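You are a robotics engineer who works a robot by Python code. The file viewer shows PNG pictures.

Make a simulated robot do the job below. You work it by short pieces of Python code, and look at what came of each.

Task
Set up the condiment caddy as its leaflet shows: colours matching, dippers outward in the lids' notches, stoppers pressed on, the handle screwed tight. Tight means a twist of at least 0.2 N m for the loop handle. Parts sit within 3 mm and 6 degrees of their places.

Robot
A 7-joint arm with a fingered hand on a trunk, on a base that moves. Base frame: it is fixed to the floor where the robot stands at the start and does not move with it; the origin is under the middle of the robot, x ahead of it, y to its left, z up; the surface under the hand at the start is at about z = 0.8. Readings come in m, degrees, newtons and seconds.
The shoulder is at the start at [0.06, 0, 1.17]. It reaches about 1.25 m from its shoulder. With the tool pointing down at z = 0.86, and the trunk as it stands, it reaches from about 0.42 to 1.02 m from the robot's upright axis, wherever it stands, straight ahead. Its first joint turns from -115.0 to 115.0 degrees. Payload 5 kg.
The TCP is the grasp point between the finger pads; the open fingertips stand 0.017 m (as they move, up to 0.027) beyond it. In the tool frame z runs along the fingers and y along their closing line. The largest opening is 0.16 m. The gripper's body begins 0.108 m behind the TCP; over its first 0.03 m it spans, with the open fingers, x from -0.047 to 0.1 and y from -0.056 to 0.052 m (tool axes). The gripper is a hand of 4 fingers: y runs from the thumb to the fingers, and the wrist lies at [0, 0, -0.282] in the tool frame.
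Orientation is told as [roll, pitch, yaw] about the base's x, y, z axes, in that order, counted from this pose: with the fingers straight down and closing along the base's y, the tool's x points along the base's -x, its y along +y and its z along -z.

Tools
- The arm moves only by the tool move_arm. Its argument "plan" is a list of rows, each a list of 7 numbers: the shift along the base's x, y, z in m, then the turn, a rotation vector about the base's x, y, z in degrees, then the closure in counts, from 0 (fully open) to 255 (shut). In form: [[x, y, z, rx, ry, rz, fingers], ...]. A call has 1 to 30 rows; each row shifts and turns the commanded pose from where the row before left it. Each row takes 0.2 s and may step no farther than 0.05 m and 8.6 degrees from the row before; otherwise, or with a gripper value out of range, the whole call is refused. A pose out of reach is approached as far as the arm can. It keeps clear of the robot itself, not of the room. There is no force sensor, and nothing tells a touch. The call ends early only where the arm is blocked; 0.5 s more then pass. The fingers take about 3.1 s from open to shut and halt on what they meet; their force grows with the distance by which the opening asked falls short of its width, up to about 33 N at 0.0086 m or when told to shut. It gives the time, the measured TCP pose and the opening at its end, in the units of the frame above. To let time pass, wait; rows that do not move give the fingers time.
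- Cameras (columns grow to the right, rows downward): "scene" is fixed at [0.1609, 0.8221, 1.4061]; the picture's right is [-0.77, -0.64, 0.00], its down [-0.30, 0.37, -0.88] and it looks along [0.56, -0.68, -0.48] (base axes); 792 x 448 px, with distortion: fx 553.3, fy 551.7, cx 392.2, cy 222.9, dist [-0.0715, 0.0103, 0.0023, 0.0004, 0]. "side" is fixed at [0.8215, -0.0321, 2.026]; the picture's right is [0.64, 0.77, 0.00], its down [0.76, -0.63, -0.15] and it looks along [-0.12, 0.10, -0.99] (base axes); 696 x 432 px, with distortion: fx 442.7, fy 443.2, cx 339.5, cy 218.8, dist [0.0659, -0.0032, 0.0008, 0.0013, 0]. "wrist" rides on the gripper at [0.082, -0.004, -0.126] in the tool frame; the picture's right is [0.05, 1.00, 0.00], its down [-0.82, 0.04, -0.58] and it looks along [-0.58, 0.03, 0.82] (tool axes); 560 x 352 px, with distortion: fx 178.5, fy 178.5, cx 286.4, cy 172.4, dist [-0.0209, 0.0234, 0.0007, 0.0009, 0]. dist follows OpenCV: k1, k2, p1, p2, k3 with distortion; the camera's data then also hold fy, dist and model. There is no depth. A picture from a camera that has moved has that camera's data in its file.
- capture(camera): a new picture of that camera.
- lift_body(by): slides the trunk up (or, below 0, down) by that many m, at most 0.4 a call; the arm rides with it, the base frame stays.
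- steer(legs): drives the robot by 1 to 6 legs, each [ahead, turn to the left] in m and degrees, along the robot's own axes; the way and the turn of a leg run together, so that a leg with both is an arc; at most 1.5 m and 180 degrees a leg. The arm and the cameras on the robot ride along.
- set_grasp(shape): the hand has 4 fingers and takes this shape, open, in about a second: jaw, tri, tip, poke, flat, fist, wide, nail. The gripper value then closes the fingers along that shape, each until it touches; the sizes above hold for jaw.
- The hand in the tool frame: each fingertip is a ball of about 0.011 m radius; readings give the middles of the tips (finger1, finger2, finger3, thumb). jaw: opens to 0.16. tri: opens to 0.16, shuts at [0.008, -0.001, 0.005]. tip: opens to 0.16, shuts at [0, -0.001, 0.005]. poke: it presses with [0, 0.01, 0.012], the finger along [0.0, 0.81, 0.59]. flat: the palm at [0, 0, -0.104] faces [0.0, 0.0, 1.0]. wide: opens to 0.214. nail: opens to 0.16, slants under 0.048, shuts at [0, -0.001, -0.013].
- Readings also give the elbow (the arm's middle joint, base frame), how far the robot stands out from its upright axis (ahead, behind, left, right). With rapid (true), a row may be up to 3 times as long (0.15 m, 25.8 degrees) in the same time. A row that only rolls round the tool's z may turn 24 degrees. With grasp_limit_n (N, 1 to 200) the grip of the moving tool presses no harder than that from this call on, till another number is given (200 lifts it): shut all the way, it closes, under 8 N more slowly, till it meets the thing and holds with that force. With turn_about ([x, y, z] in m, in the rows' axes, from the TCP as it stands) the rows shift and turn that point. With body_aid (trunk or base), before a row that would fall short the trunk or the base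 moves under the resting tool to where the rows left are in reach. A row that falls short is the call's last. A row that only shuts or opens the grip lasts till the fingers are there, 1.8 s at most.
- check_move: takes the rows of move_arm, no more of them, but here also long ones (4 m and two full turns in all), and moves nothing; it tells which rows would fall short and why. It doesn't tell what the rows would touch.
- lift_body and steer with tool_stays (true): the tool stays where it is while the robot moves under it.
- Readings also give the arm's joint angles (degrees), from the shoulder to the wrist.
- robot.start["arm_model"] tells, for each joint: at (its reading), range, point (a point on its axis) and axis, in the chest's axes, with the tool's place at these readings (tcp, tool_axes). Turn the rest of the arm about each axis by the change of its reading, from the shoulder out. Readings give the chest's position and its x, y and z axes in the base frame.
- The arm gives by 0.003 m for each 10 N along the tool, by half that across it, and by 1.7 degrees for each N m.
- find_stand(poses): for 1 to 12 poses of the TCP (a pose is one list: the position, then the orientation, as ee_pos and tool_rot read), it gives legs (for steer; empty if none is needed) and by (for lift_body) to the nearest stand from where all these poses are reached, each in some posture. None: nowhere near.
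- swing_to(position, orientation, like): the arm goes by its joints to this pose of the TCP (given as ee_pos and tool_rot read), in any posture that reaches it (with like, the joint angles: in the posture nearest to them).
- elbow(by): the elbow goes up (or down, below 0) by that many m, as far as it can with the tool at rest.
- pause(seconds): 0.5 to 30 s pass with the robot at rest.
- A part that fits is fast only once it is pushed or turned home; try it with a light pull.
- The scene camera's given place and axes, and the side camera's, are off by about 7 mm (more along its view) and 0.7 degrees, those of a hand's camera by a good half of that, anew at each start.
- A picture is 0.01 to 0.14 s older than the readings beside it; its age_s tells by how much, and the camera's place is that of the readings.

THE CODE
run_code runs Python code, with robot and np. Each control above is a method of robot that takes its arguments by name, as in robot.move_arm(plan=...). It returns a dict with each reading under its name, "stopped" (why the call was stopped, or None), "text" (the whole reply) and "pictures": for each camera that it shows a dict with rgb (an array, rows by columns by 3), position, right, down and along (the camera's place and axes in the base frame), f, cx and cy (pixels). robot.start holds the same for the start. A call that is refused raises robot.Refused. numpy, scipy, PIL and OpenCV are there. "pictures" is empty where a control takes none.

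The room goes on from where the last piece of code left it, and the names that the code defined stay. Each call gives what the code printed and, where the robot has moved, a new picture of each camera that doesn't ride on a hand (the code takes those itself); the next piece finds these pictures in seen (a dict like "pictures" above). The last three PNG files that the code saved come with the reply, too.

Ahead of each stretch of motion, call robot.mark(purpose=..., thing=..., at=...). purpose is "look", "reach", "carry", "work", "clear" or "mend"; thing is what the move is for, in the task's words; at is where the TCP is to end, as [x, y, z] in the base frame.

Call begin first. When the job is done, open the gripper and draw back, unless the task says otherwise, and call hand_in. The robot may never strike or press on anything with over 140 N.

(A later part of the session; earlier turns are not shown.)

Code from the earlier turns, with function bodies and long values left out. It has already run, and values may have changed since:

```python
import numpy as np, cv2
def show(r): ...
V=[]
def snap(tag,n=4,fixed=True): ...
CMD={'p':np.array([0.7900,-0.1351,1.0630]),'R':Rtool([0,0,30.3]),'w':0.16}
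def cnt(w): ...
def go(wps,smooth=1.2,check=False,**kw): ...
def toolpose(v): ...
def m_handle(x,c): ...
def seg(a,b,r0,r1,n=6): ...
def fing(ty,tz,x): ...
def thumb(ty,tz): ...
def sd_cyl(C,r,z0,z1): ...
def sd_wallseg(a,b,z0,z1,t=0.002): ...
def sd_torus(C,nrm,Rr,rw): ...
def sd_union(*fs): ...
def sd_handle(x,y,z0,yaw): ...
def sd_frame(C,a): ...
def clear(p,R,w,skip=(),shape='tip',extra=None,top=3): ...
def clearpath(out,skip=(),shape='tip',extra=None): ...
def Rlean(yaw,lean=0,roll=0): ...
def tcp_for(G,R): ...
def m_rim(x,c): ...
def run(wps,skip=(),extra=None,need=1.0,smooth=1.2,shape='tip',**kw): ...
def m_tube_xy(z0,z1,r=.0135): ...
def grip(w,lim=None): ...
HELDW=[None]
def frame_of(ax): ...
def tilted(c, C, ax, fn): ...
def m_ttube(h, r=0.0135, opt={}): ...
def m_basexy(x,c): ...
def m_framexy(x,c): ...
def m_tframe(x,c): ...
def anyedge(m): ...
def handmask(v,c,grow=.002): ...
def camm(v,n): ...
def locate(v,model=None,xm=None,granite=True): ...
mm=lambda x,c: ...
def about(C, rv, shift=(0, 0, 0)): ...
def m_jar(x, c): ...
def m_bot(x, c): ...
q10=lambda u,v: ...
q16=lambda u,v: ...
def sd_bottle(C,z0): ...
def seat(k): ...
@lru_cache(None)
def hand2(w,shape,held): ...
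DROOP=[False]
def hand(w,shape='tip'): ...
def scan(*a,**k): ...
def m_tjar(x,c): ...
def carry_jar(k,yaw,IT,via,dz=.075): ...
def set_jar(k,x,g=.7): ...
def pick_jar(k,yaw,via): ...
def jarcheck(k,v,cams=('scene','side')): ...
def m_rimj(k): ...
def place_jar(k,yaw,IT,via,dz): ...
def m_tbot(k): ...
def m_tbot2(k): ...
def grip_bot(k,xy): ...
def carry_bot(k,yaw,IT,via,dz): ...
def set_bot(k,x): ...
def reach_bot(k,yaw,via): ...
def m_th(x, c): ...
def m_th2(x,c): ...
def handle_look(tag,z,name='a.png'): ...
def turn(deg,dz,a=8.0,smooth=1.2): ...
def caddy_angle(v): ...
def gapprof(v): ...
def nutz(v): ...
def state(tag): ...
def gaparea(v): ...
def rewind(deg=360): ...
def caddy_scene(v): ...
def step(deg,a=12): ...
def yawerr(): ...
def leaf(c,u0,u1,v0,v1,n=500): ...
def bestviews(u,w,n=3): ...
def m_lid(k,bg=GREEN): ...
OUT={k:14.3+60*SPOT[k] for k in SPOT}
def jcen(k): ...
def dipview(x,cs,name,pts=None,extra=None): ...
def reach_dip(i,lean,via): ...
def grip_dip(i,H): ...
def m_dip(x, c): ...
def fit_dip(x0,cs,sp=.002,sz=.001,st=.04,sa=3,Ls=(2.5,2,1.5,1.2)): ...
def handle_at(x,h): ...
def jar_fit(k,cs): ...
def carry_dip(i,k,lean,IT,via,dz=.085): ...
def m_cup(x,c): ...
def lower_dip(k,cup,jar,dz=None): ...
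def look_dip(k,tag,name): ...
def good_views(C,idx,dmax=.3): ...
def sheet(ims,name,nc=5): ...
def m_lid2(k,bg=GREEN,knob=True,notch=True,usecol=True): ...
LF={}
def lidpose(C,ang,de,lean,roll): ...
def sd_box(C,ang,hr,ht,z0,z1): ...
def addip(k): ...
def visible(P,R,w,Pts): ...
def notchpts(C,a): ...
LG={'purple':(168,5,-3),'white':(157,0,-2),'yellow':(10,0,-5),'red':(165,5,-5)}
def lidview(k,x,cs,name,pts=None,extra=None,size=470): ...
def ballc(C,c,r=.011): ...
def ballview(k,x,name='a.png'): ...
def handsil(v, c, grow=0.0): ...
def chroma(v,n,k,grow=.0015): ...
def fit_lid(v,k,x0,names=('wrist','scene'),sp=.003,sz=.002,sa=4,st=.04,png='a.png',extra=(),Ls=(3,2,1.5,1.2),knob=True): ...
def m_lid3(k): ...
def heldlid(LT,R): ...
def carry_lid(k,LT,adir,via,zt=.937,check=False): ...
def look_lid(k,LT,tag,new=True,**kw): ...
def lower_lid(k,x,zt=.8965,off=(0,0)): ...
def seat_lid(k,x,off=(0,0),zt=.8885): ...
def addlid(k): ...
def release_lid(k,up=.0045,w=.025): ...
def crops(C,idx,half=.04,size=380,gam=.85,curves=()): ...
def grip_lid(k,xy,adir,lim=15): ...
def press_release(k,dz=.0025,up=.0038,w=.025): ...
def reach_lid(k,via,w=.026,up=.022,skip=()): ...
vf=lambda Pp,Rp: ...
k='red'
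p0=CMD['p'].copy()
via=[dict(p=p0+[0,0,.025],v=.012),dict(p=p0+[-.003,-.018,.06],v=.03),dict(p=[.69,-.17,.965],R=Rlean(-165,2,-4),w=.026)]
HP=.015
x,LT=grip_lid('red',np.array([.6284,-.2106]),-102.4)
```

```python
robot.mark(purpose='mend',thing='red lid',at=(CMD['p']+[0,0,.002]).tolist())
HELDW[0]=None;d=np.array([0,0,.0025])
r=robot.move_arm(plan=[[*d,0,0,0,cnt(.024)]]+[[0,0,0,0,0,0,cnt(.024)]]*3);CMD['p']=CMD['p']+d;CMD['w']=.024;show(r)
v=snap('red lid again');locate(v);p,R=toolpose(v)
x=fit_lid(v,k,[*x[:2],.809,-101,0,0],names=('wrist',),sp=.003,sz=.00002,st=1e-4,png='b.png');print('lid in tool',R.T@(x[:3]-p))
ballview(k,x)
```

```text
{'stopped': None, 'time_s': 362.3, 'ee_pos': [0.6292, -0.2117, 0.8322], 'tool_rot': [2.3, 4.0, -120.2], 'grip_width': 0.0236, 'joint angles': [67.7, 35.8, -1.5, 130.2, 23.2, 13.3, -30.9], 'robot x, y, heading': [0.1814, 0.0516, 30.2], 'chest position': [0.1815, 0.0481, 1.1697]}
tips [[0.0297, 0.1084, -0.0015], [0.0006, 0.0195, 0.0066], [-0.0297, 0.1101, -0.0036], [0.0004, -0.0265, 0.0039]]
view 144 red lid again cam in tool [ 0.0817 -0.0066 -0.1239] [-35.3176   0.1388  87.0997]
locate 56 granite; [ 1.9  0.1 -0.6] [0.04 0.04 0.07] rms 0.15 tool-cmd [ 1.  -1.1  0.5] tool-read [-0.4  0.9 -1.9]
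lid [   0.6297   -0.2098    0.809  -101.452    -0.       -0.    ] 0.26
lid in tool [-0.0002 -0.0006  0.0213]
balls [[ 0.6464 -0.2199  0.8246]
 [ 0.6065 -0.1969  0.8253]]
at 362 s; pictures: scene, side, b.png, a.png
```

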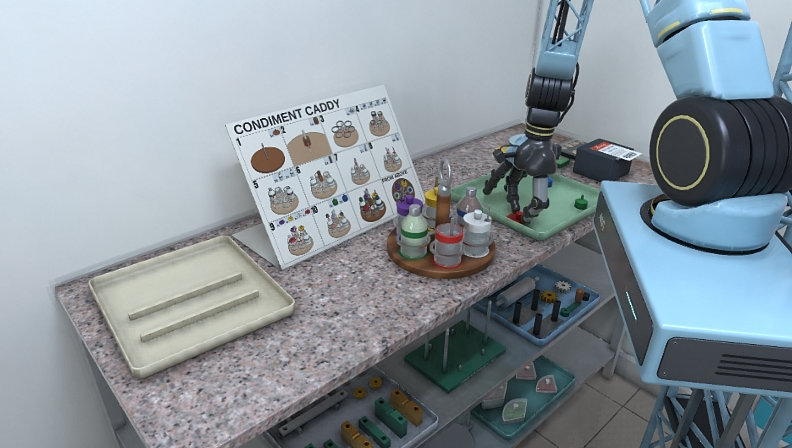

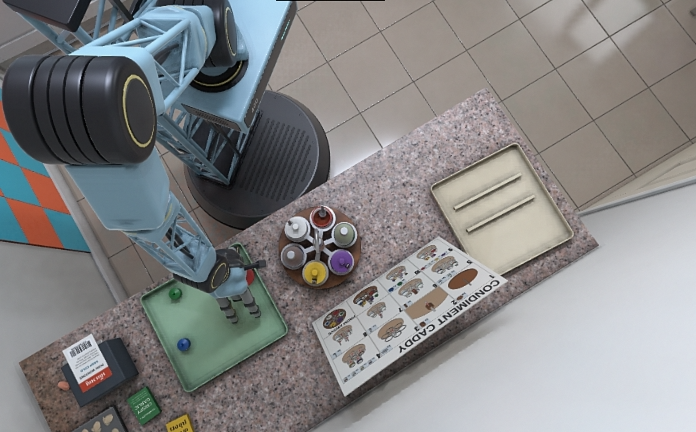

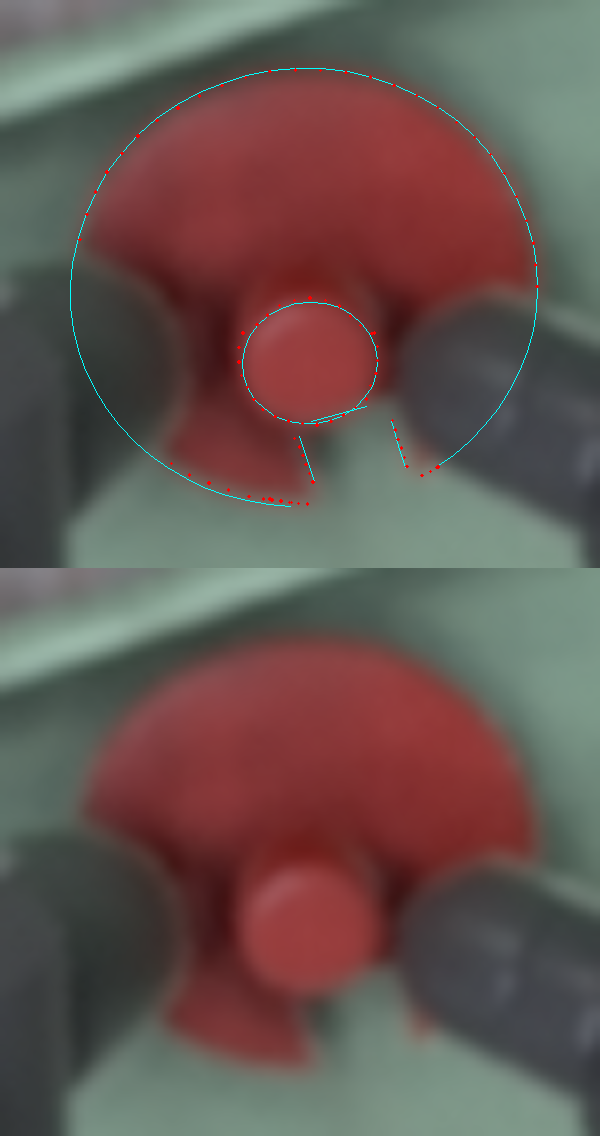

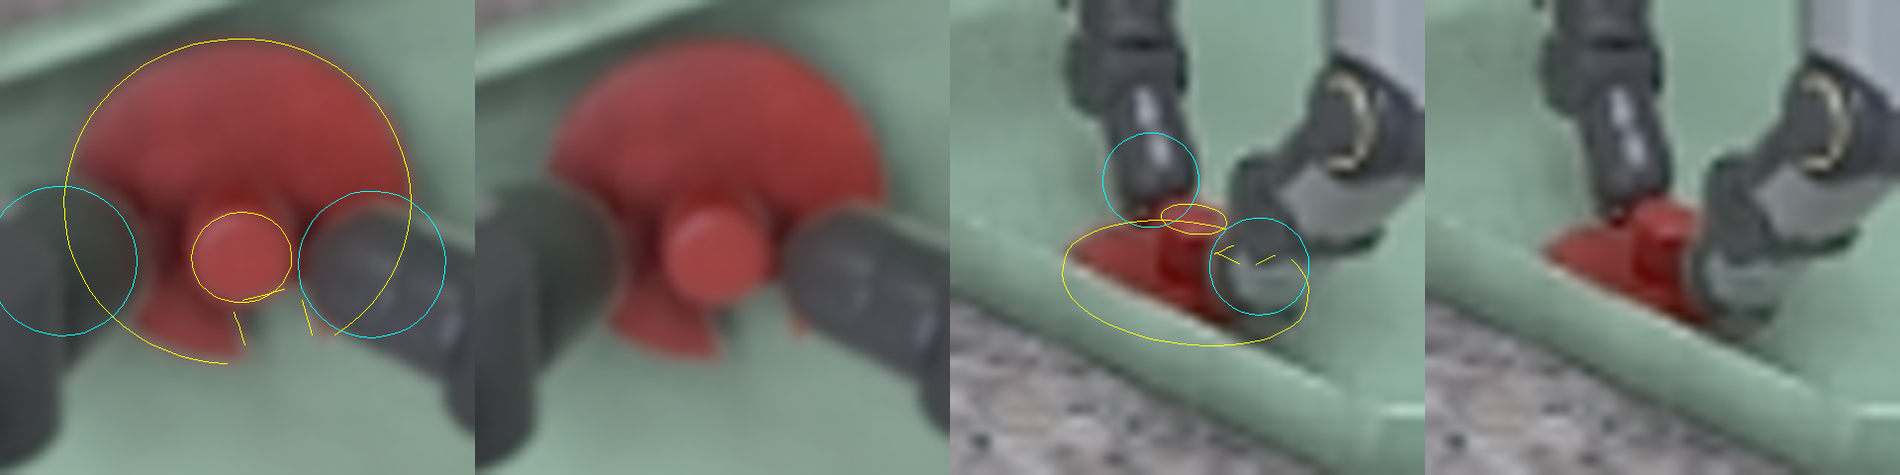

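```python
r=robot.move_arm(plan=[[0,0,0,0,0,0,255]]*3,grasp_limit_n=15);CMD['w']=0;show(r);HELDW[0]=.014
v=snap('red lid gripped 2');locate(v);p,R=toolpose(v)
x=fit_lid(v,k,[*x[:2],.809,-101.5,0,0],names=('wrist',),sp=.003,sz=.00002,st=1e-4,png='b.png');LT=R.T@(x[:3]-p);print('lid in tool',LT)
ballview(k,x)
```

```text
{'stopped': None, 'time_s': 364.2, 'ee_pos': [0.6292, -0.2117, 0.8322], 'tool_rot': [2.3, 4.0, -120.2], 'grip_width': 0.0108, 'joint angles': [67.7, 35.8, -1.5, 130.2, 23.2, 13.3, -30.9], 'robot x, y, heading': [0.1814, 0.0516, 30.2], 'chest position': [0.1816, 0.0481, 1.1697]}
tips [[0.0304, 0.1016, 0.0009], [0.0004, 0.0137, 0.0057], [-0.0301, 0.1018, 0.002], [-0.0005, -0.0178, 0.0039]]
view 145 red lid gripped 2 cam in tool [ 0.0817 -0.0066 -0.1238] [-35.3161   0.1363  87.0984]
locate 54 granite; [ 1.9  0.1 -0.6] [0.05 0.03 0.06] rms 0.18 tool-cmd [ 1.  -1.1  0.4] tool-read [-0.4  0.9 -2. ]
lid [   0.6284   -0.209     0.809  -103.4973   -0.       -0.    ] 0.15
lid in tool [-0.0001 -0.0022  0.0212]
balls [[ 0.6413 -0.2172  0.8251]
 [ 0.6135 -0.2021  0.8256]]
at 364 s; pictures: scene, side, b.png, a.png
```

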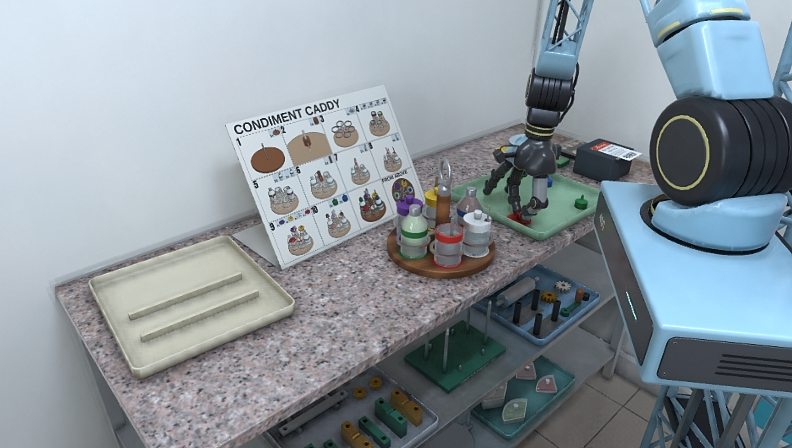

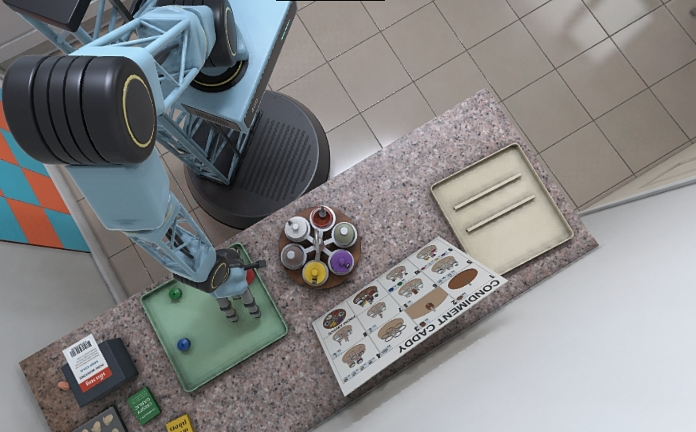

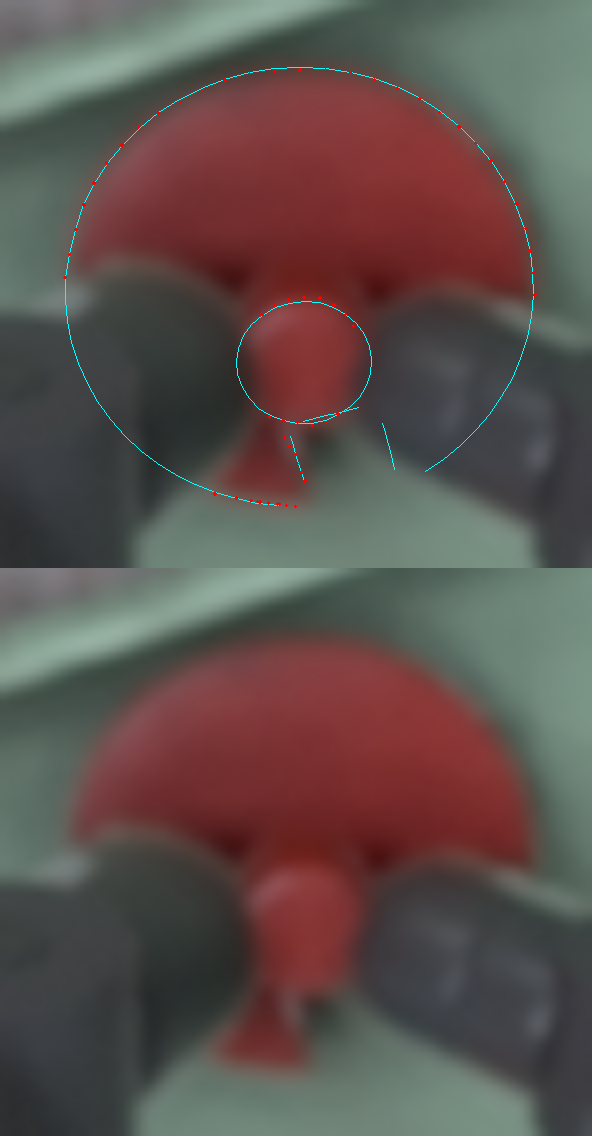

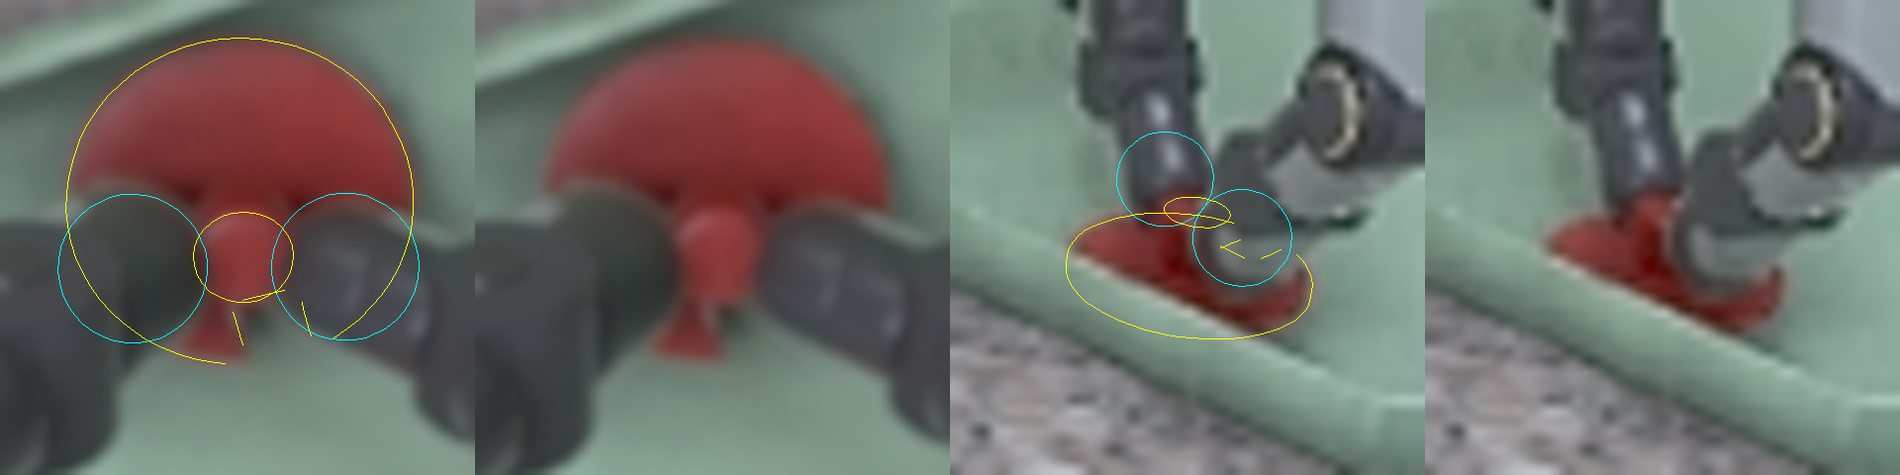

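```python
de,lean,roll=LG[k];Pp,Rp=lidpose([*jcen(k),.889+HP],OUT[k],de,lean,roll)
robot.mark(purpose='carry',thing='red lid',at=Pp.tolist());p0=CMD['p'].copy()
go([dict(p=p0+[0,0,.01],v=.005),dict(p=p0+[0,0,.03],v=.015)])
v=snap('red lid lifted');locate(v);p,R=toolpose(v)
x=fit_lid(v,k,[*(p+R@LT),-103.5,0,0],sp=.002,sz=.002,st=.005,png='b.png');print('lid in tool',R.T@(x[:3]-p),LT)
ballview(k,x)
```

```text
{'stopped': None, 'time_s': 365.6, 'ee_pos': [0.6277, -0.2103, 0.8631], 'tool_rot': [2.3, 4.0, -120.2], 'grip_width': 0.0108, 'joint angles': [65.9, 32.1, -3.6, 130.7, 22.1, 16.7, -29.5], 'robot x, y, heading': [0.1814, 0.0516, 30.2], 'chest position': [0.1814, 0.0482, 1.1697]}
tips [[0.0305, 0.0942, 0.005], [0.0004, 0.0137, 0.0057], [-0.0295, 0.0991, 0.0032], [-0.0005, -0.0178, 0.0039]]
err mm [-0.1 -0.6  3.3] deg [0.11 0.18 0.28]
view 146 red lid lifted cam in tool [ 0.0818 -0.0052 -0.1234] [-35.3111   0.1375  87.0733]
locate 82 granite; [ 1.4 -0.1 -0.7] [ 0.04 -0.01  0.06] rms 0.12 tool-cmd [ 0.4 -0.5  0.9] tool-read [ 0.5  0.1 -2.4]
lid [   0.6279   -0.208     0.8397 -104.122    -0.0007   -0.0191] 0.26
lid in tool [ 0.0002 -0.0023  0.0209] [-0.0001 -0.0022  0.0212]
balls [[ 0.6407 -0.2166  0.8556]
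 [ 0.6129 -0.2015  0.856 ]]
at 366 s; pictures: scene, side, b.png, a.png
```

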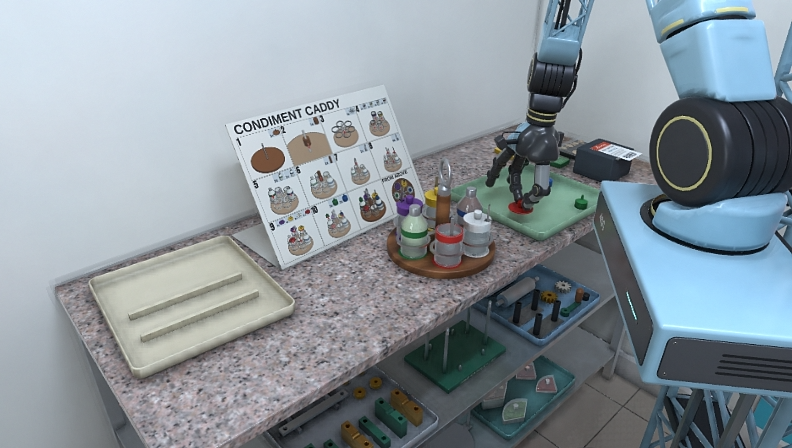

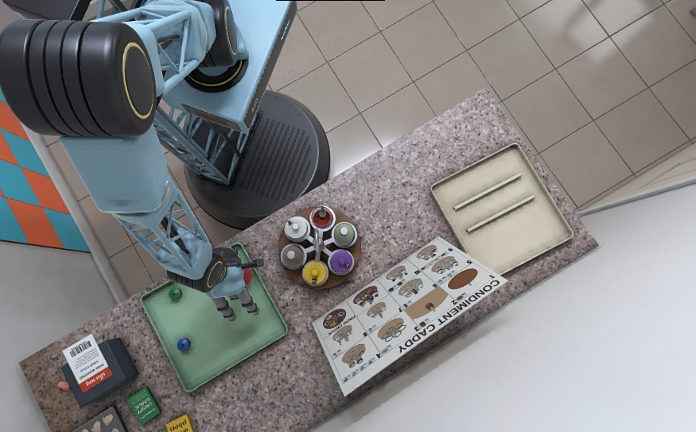

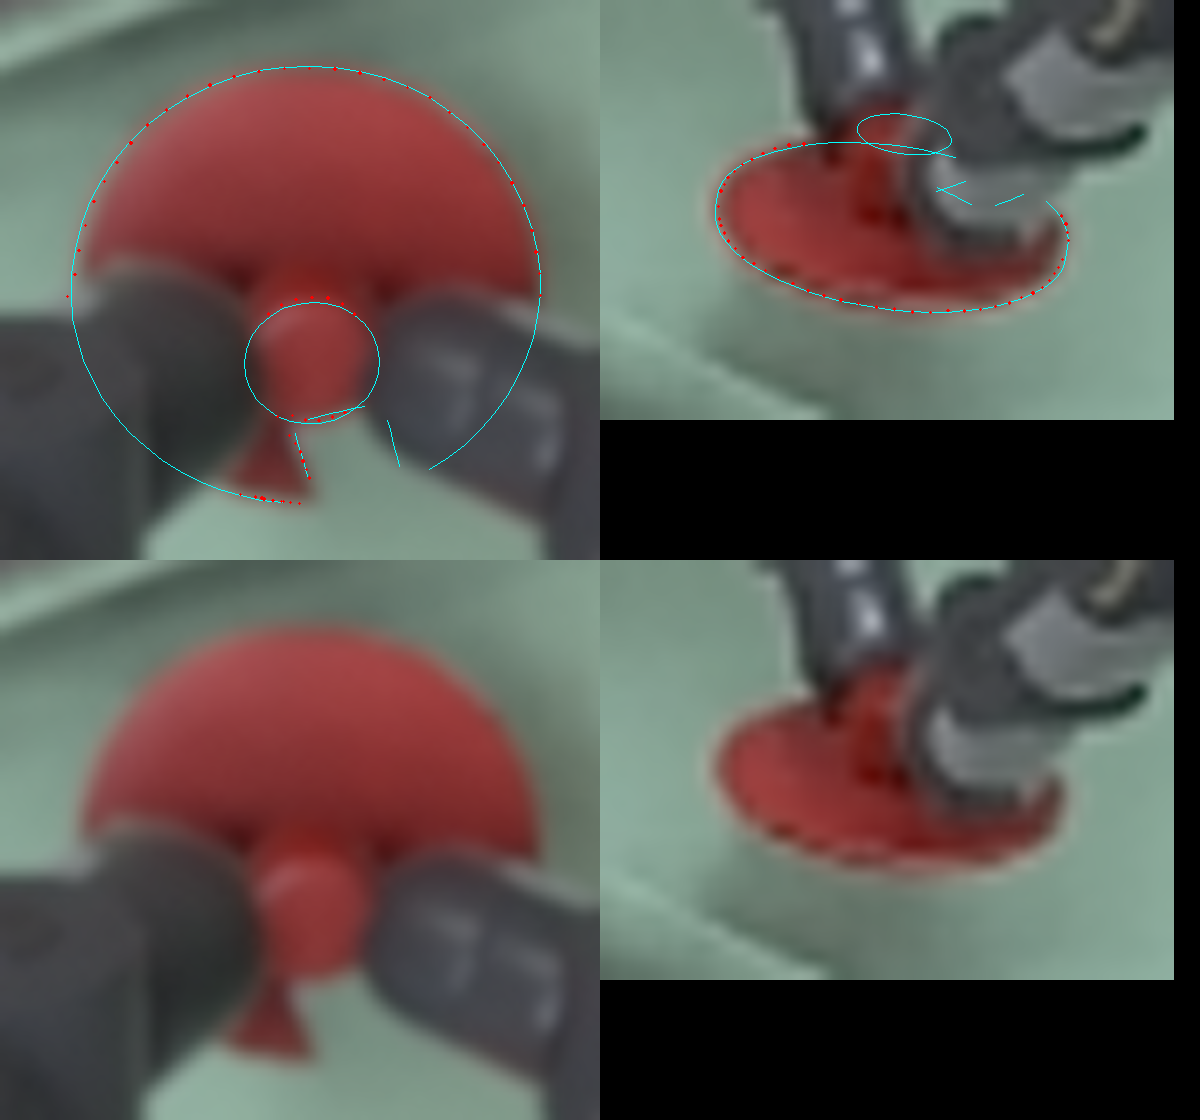

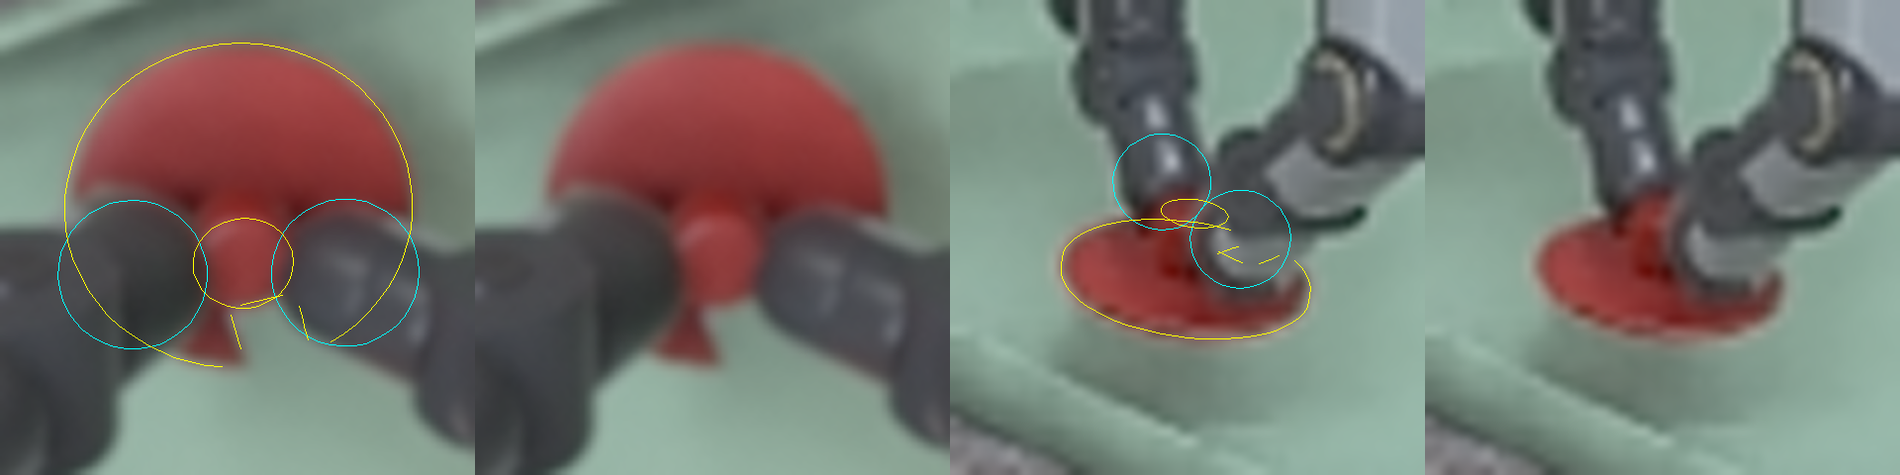

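```python
LT=np.array([0,-.0022,.021]);p0=CMD['p'].copy()
vf=lambda Pp,Rp:[dict(p=p0+[0,0,.04],v=.025,R=Rlean(-128,4,-2.5)),dict(p=[.622,-.16,.975],R=Rlean(-175,3,-2.5)),dict(p=[.625,-.04,1.0],R=Rlean(-222,3,-2.5))]
carry_lid(k,LT,-102.8,vf,check=True)
```

```text
19 [(4.3, 'dip red', 'held', 18), (7.3, 'handle', 'held', 15), (16.0, 'rimR', 'held', 0), (31.9, 'sleeve', 'held', 18), (36.4, 'dip white', 'idle', 18)]
21 rows every row is in reach
fingertips at the last pose, as now bent (base frame): [[0.575, -0.017, 0.914], [0.634, 0.045, 0.907], [0.545, 0.034, 0.911], [0.663, 0.06, 0.908]]
at 366 s; pictures: scene, side
```

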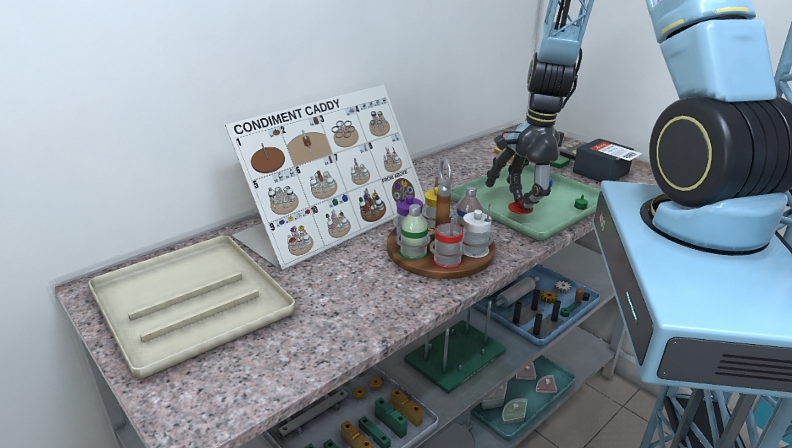

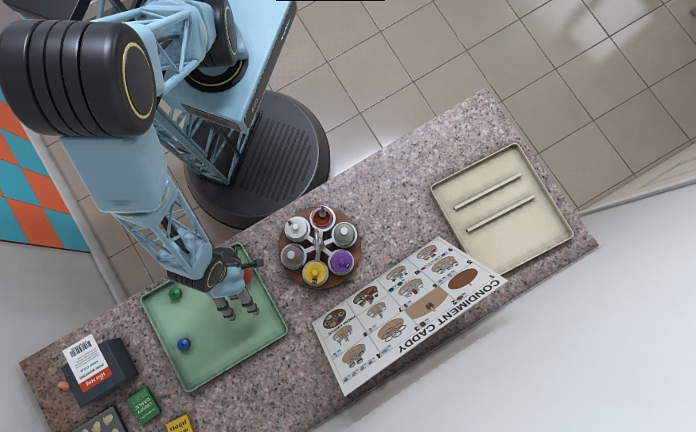

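```python
vf=lambda Pp,Rp:[dict(p=p0+[0,0,.04],v=.025,R=Rlean(-128,4,-2.5)),dict(p=[.622,-.15,.975],R=Rlean(-178,3,-2.5)),dict(p=[.622,.015,.998],R=Rlean(-232,3,-2.5))]
carry_lid(k,LT,-102.8,vf,check=True)
x=carry_lid(k,LT,-102.8,vf)
```

```text
19 [(4.3, 'dip red', 'held', 18), (15.7, 'handle', 'held', 15), (16.0, 'rimR', 'held', 0), (31.9, 'sleeve', 'held', 18), (36.1, 'dip white', 'held', 12)]
21 rows every row is in reach
fingertips at the last pose, as now bent (base frame): [[0.575, -0.018, 0.914], [0.634, 0.045, 0.907], [0.545, 0.034, 0.911], [0.663, 0.06, 0.907]]
19 rows; clear [(4.3, 'dip red', 'held', 18), (15.7, 'handle', 'held', 15), (16.0, 'rimR', 'held', 0), (31.9, 'sleeve', 'held', 18), (36.1, 'dip white', 'held', 12)]
{'stopped': None, 'time_s': 369.8, 'ee_pos': [0.647, 0.0513, 0.959], 'tool_rot': [2.5, 4.0, 116.7], 'grip_width': 0.0108, 'joint angles': [-14.2, 23.7, -50.8, 138.6, 28.3, 29.1, 124.3], 'robot x, y, heading': [0.1814, 0.0516, 30.2], 'chest position': [0.1813, 0.0482, 1.1697]}
tips [[0.0305, 0.0942, 0.005], [0.0004, 0.0137, 0.0057], [-0.0295, 0.0991, 0.0032], [-0.0005, -0.0178, 0.0039]]
err mm [ 0.8 -1.2  2. ] deg [-0.   -0.01  0.07]
view 147 lid over red cam in tool [ 0.0823 -0.0044 -0.1231] [-35.2949   0.0739  87.0522]
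locate 118 granite; [-0.8 -1.   0.8] [-0.04  0.    0.07] rms 0.09 tool-cmd [ 0.4 -2.3  0.8] tool-read [-0.4 -1.2 -1.2]
lid [  0.6495   0.0497   0.9377 135.834   -0.0247   0.0241] 0.14
by hand [0.6483 0.0494 0.9368] lid-jar mm [ 1.5 -2.1] [ 0.4 -2.4]
at 370 s; pictures: scene, side, a.png
```

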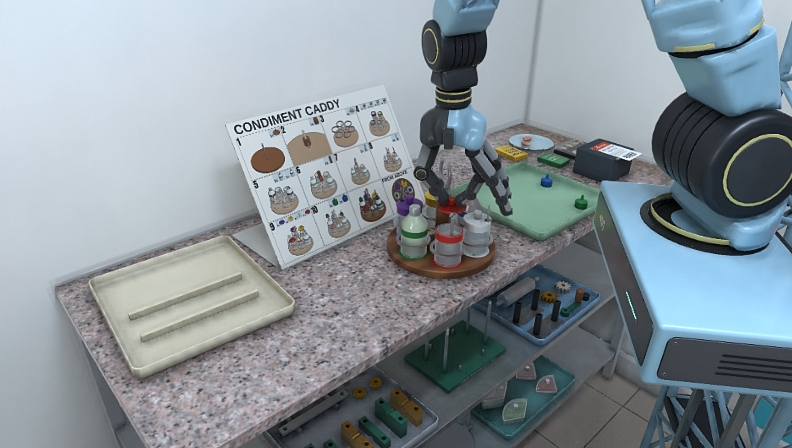

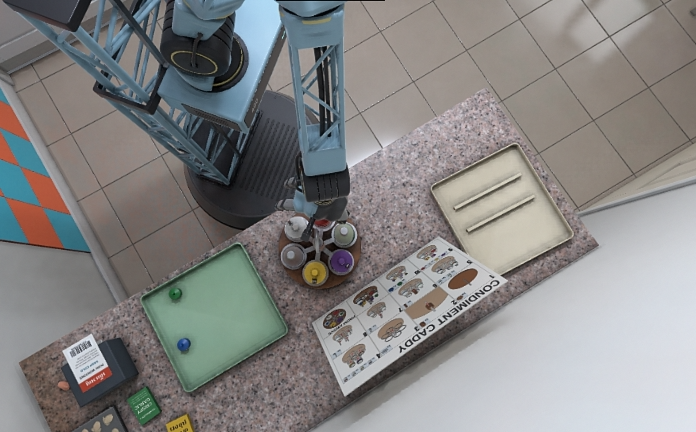

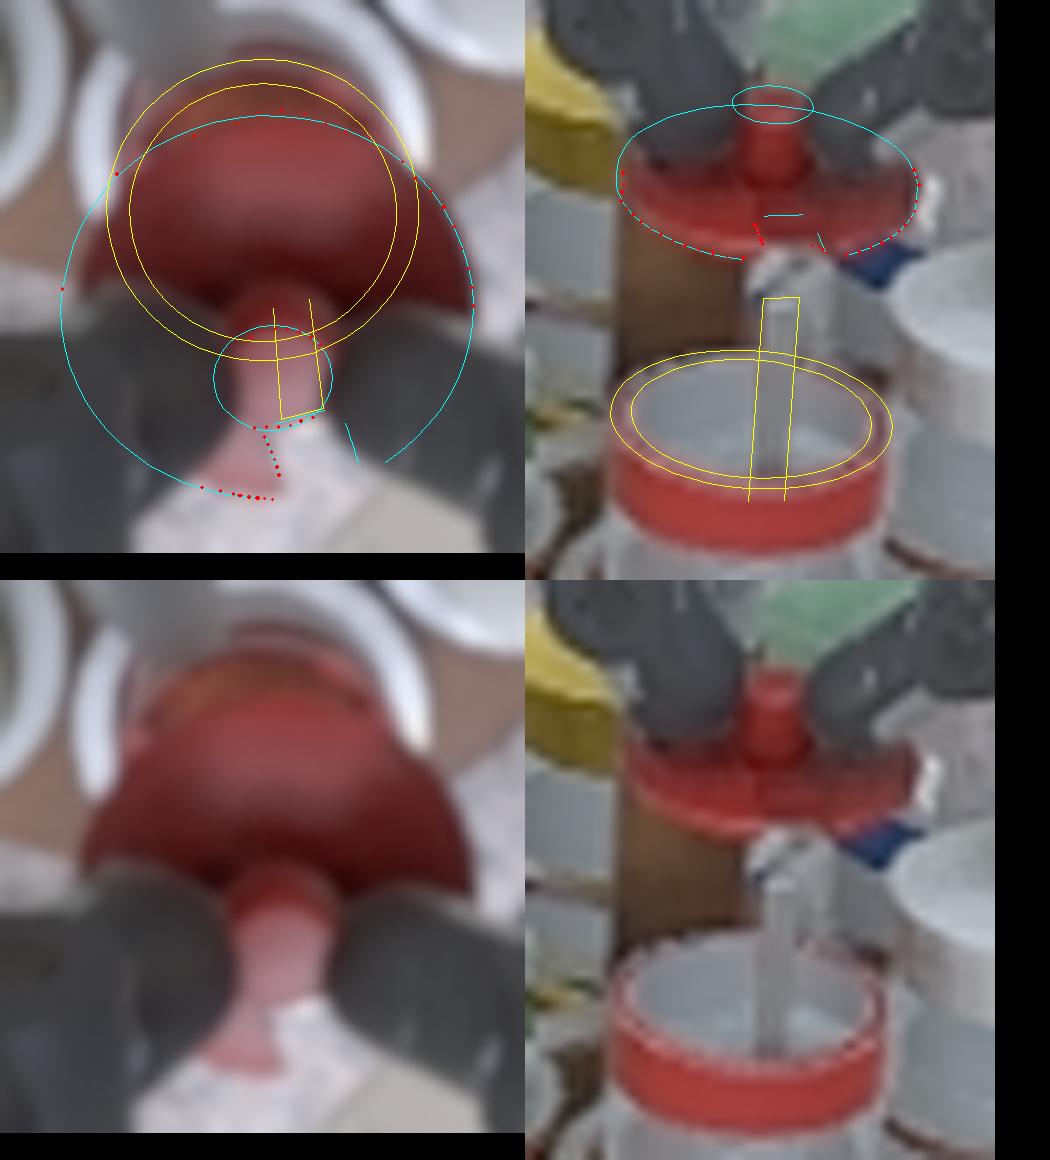

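```python
d=np.r_[jcen(k)+[.0002,.0001]-np.array([.6487,.0494]),0];p1=CMD['p']+d;dz=.8962-.937;print(d)
go([dict(p=p1+[0,0,-.002],v=.002),dict(p=p1+[0,0,-.016],v=.007),dict(p=p1+[0,0,dz],v=.01)])
x=look_lid(k,LT,'lid low red')
```

```text
[-0.0005  0.0024  0.    ]
{'stopped': None, 'time_s': 371.6, 'ee_pos': [0.6459, 0.0537, 0.9191], 'tool_rot': [2.5, 3.9, 116.7], 'grip_width': 0.0108, 'joint angles': [-7.6, 27.6, -43.1, 139.4, 35.3, 24.2, 118.7], 'robot x, y, heading': [0.1814, 0.0516, 30.2], 'chest position': [0.1815, 0.0484, 1.1697]}
tips [[0.0305, 0.0942, 0.005], [0.0004, 0.0137, 0.0057], [-0.0295, 0.0991, 0.0032], [-0.0005, -0.0178, 0.0039]]
err mm [ 0.3 -1.2  2.9] deg [0.09 0.04 0.07]
view 148 lid low red cam in tool [ 0.0816 -0.005  -0.1237] [-35.103    0.1112  87.0016]
locate 113 granite; [-0.8 -1.4 -0. ] [ 0.05 -0.02  0.06] rms 0.09 tool-cmd [ 0.  -2.3  1.2] tool-read [-0.2 -1.  -1.7]
lid [  0.6488   0.052    0.8983 138.2344  -0.0614   0.0184] 0.28
by hand [0.6475 0.0519 0.8964] lid-jar mm [0.8 0.3] [-0.5  0.2]
at 372 s; pictures: scene, side, a.png
```

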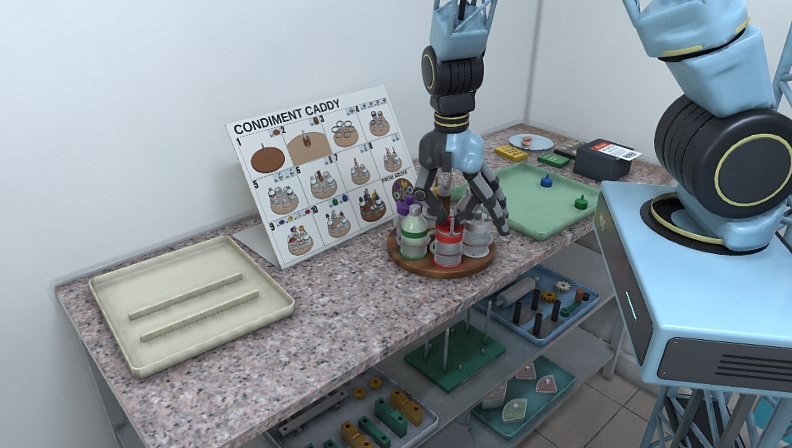

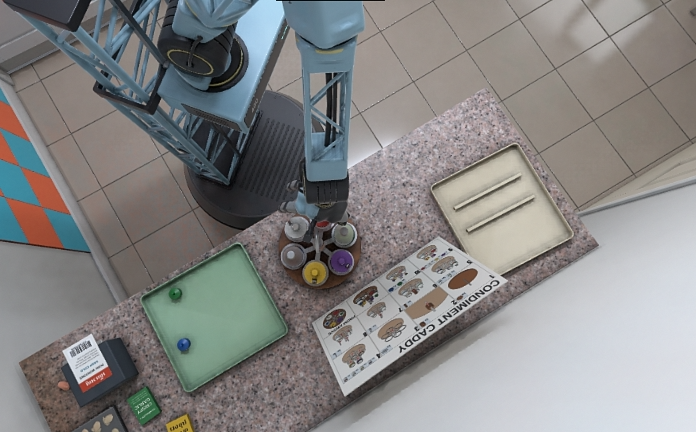

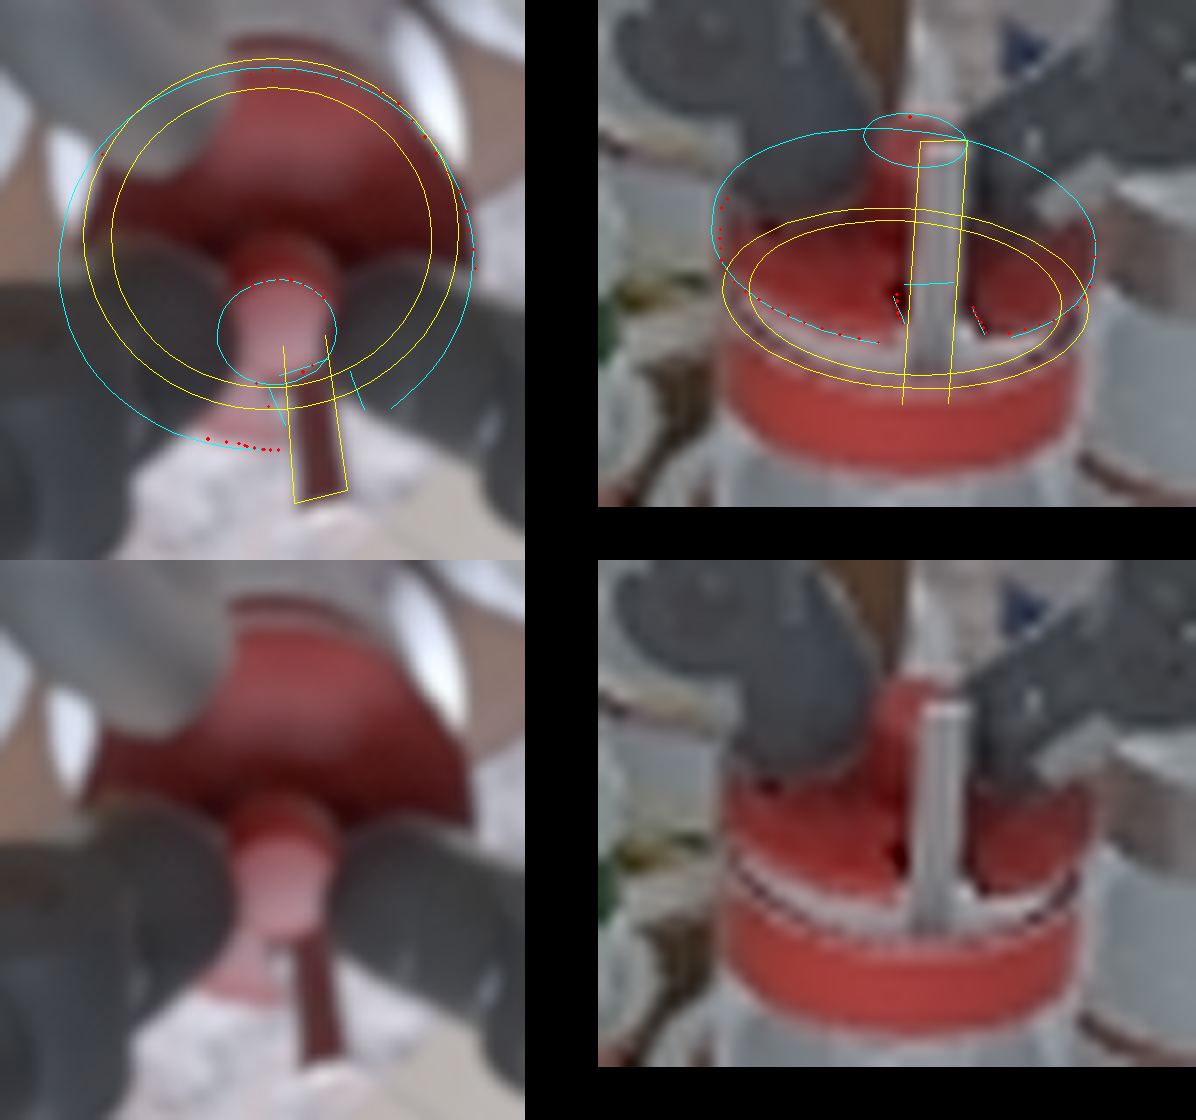

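```python
seat_lid(k,np.array([.6479,.0518,.897]),off=np.array([.0002,.0001]),zt=.888)
x=look_lid(k,LT,'lid seated red',Ls=(1.5,1.2))
```

```text
shift [0.0003 0.     0.    ] -0.009000000000000008
{'stopped': None, 'time_s': 373.1, 'ee_pos': [0.6459, 0.0547, 0.9098], 'tool_rot': [2.5, 4.0, 116.6], 'grip_width': 0.0113, 'joint angles': [-6.2, 28.4, -41.4, 139.4, 36.7, 23.0, 117.6], 'robot x, y, heading': [0.1814, 0.0516, 30.2], 'chest position': [0.1814, 0.0483, 1.1698]}
tips [[0.0305, 0.0942, 0.005], [0.0004, 0.0137, 0.0057], [-0.0295, 0.0991, 0.0032], [0.0007, -0.018, 0.0029]]
err mm [-0.  -0.3  2.6] deg [-0.   -0.01 -0.03]
view 149 lid seated red cam in tool [ 0.0821 -0.0048 -0.1268] [-35.0883   0.052   86.8829]
locate 116 granite; [-0.4 -1.6 -2. ] [ 0.13 -0.07  0.01] rms 0.09 tool-cmd [ 0.2 -1.8  2.1] tool-read [ 0.2 -1.6 -0.5]
lid [  0.6484   0.0528   0.8875 134.4923  -0.0008   0.0012] 0.34
by hand [0.648  0.0524 0.8883] lid-jar mm [0.4 1.1] [0.  0.6]
at 373 s; pictures: scene, side, a.png
```

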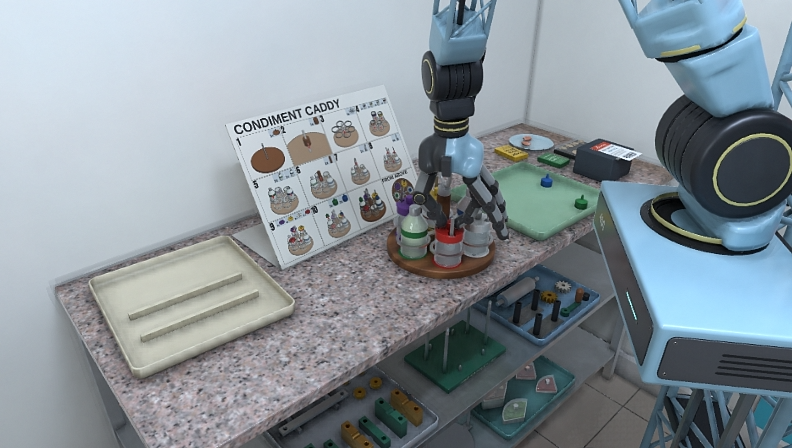

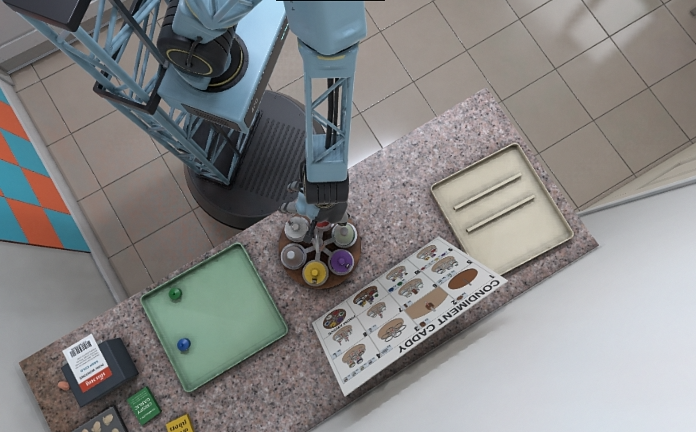

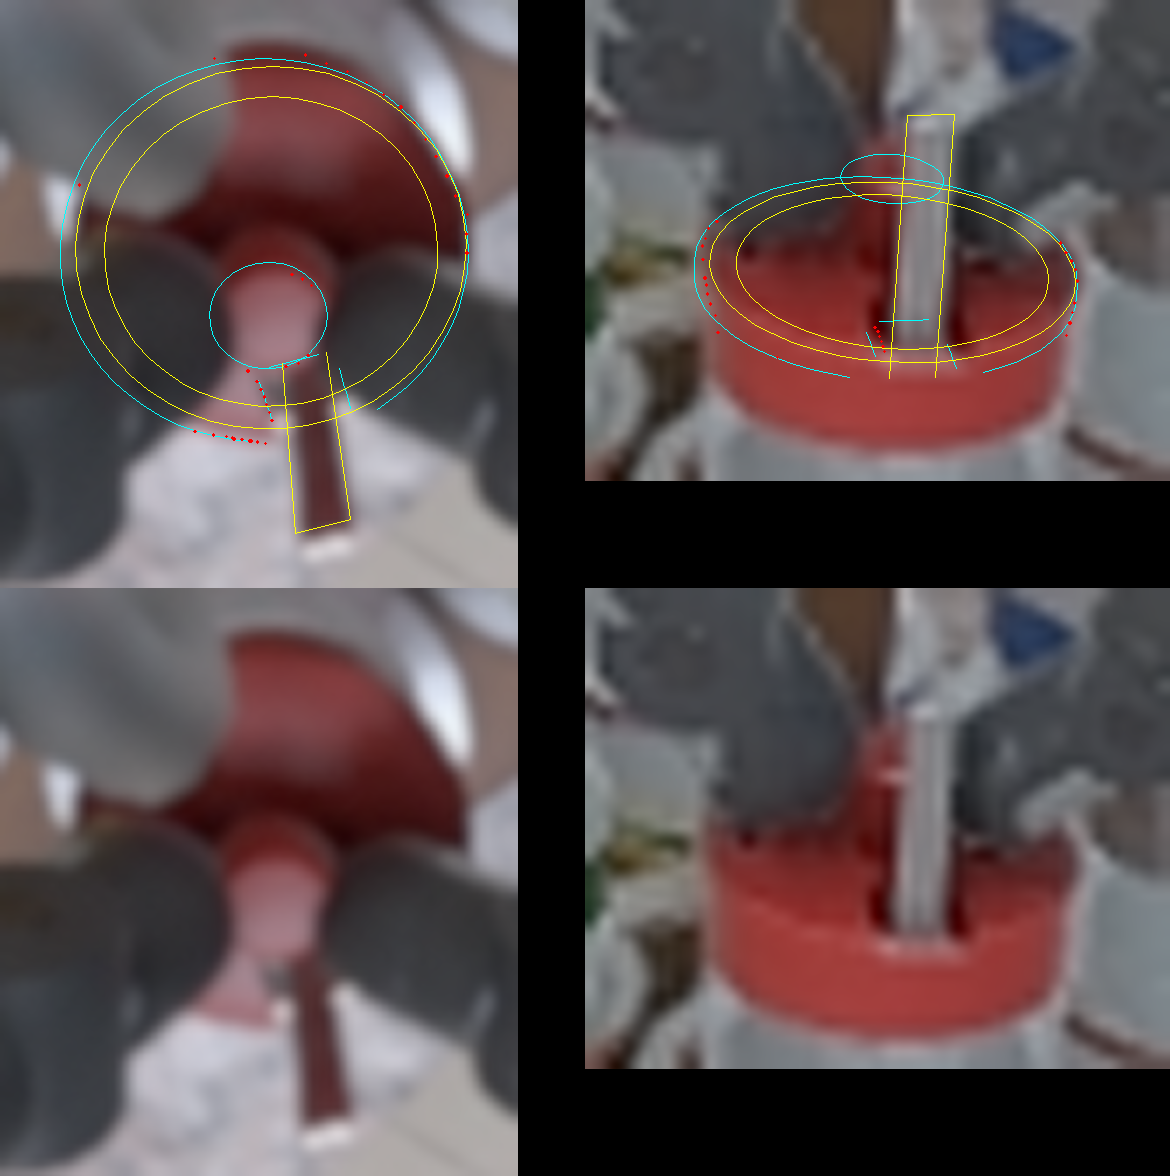

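```python
x=press_release('red',dz=.002,up=.004)
ST={'green':np.array([.5513,-.3763,.812]),'blue':np.array([.6708,-.4352,.812])}
for s in ST: print(s,[(a,float(b),c) for a,b,c,d in good_views(ST[s]-[0,0,.01],range(len(V)),.27) if d])
```

```text
{'stopped': None, 'time_s': 374.0, 'ee_pos': [0.6463, 0.0546, 0.9095], 'tool_rot': [2.5, 4.0, 116.6], 'grip_width': 0.0113, 'joint angles': [-6.1, 28.4, -41.3, 139.4, 36.8, 23.0, 117.5], 'robot x, y, heading': [0.1814, 0.0516, 30.2], 'chest position': [0.1812, 0.0483, 1.1698]}
tips [[0.0305, 0.0942, 0.005], [0.0004, 0.0137, 0.0057], [-0.0295, 0.0991, 0.0032], [0.0007, -0.018, 0.0029]]
err mm [ 0.4 -0.4  4.3] deg [-0.   -0.01 -0.03]
{'stopped': None, 'time_s': 374.9, 'ee_pos': [0.6456, 0.053, 0.911], 'tool_rot': [2.7, 4.0, 116.7], 'grip_width': 0.0157, 'joint angles': [-6.4, 28.4, -41.6, 139.3, 36.6, 23.3, 117.7], 'robot x, y, heading': [0.1814, 0.0516, 30.2], 'chest position': [0.1815, 0.0483, 1.1697]}
tips [[0.0305, 0.0942, 0.005], [-0.0004, 0.0166, 0.0061], [-0.0295, 0.0991, 0.0032], [0.0001, -0.0206, 0.0033]]
view 150 lid released red cam in tool [ 0.0809 -0.0051 -0.1247] [-35.2829  -0.0967  86.988 ]
locate 116 granite; [ 0.5 -1.6 -0.6] [ 0.02 -0.09  0.07] rms 0.1 tool-cmd [ 0.7 -1.9  0.7] tool-read [ 1.   0.1 -1. ]
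lid [  0.6503   0.051    0.8918 135.6395  -0.0009   0.0402] 0.38
by hand [0.6484 0.0523 0.8889] lid-jar mm [ 2.3 -0.8] [0.4 0.6]
green [(29, 0.263, -139), (98, 0.243, -147), (99, 0.23, -147), (103, 0.247, -96), (104, 0.224, -96), (108, 0.242, 79), (109, 0.22, 76), (115, 0.191, -83), (116, 0.17, -82), (117, 0.17, -82), (118, 0.168, -83), (119, 0.168, -83), (120, 0.169, -83), (121, 0.17, -83), (122, 0.207, -82), (128, 0.183, 26), (129, 0.161, 28)]
blue [(19, 0.214, -131), (25, 0.225, -102), (115, 0.245, -38), (116, 0.229, -38), (117, 0.229, -38), (118, 0.228, -39), (119, 0.228, -39), (120, 0.229, -39), (121, 0.23, -38), (122, 0.258, -38), (128, 0.235, -19), (129, 0.218, -19)]
at 375 s; pictures: scene, side, b.png
```

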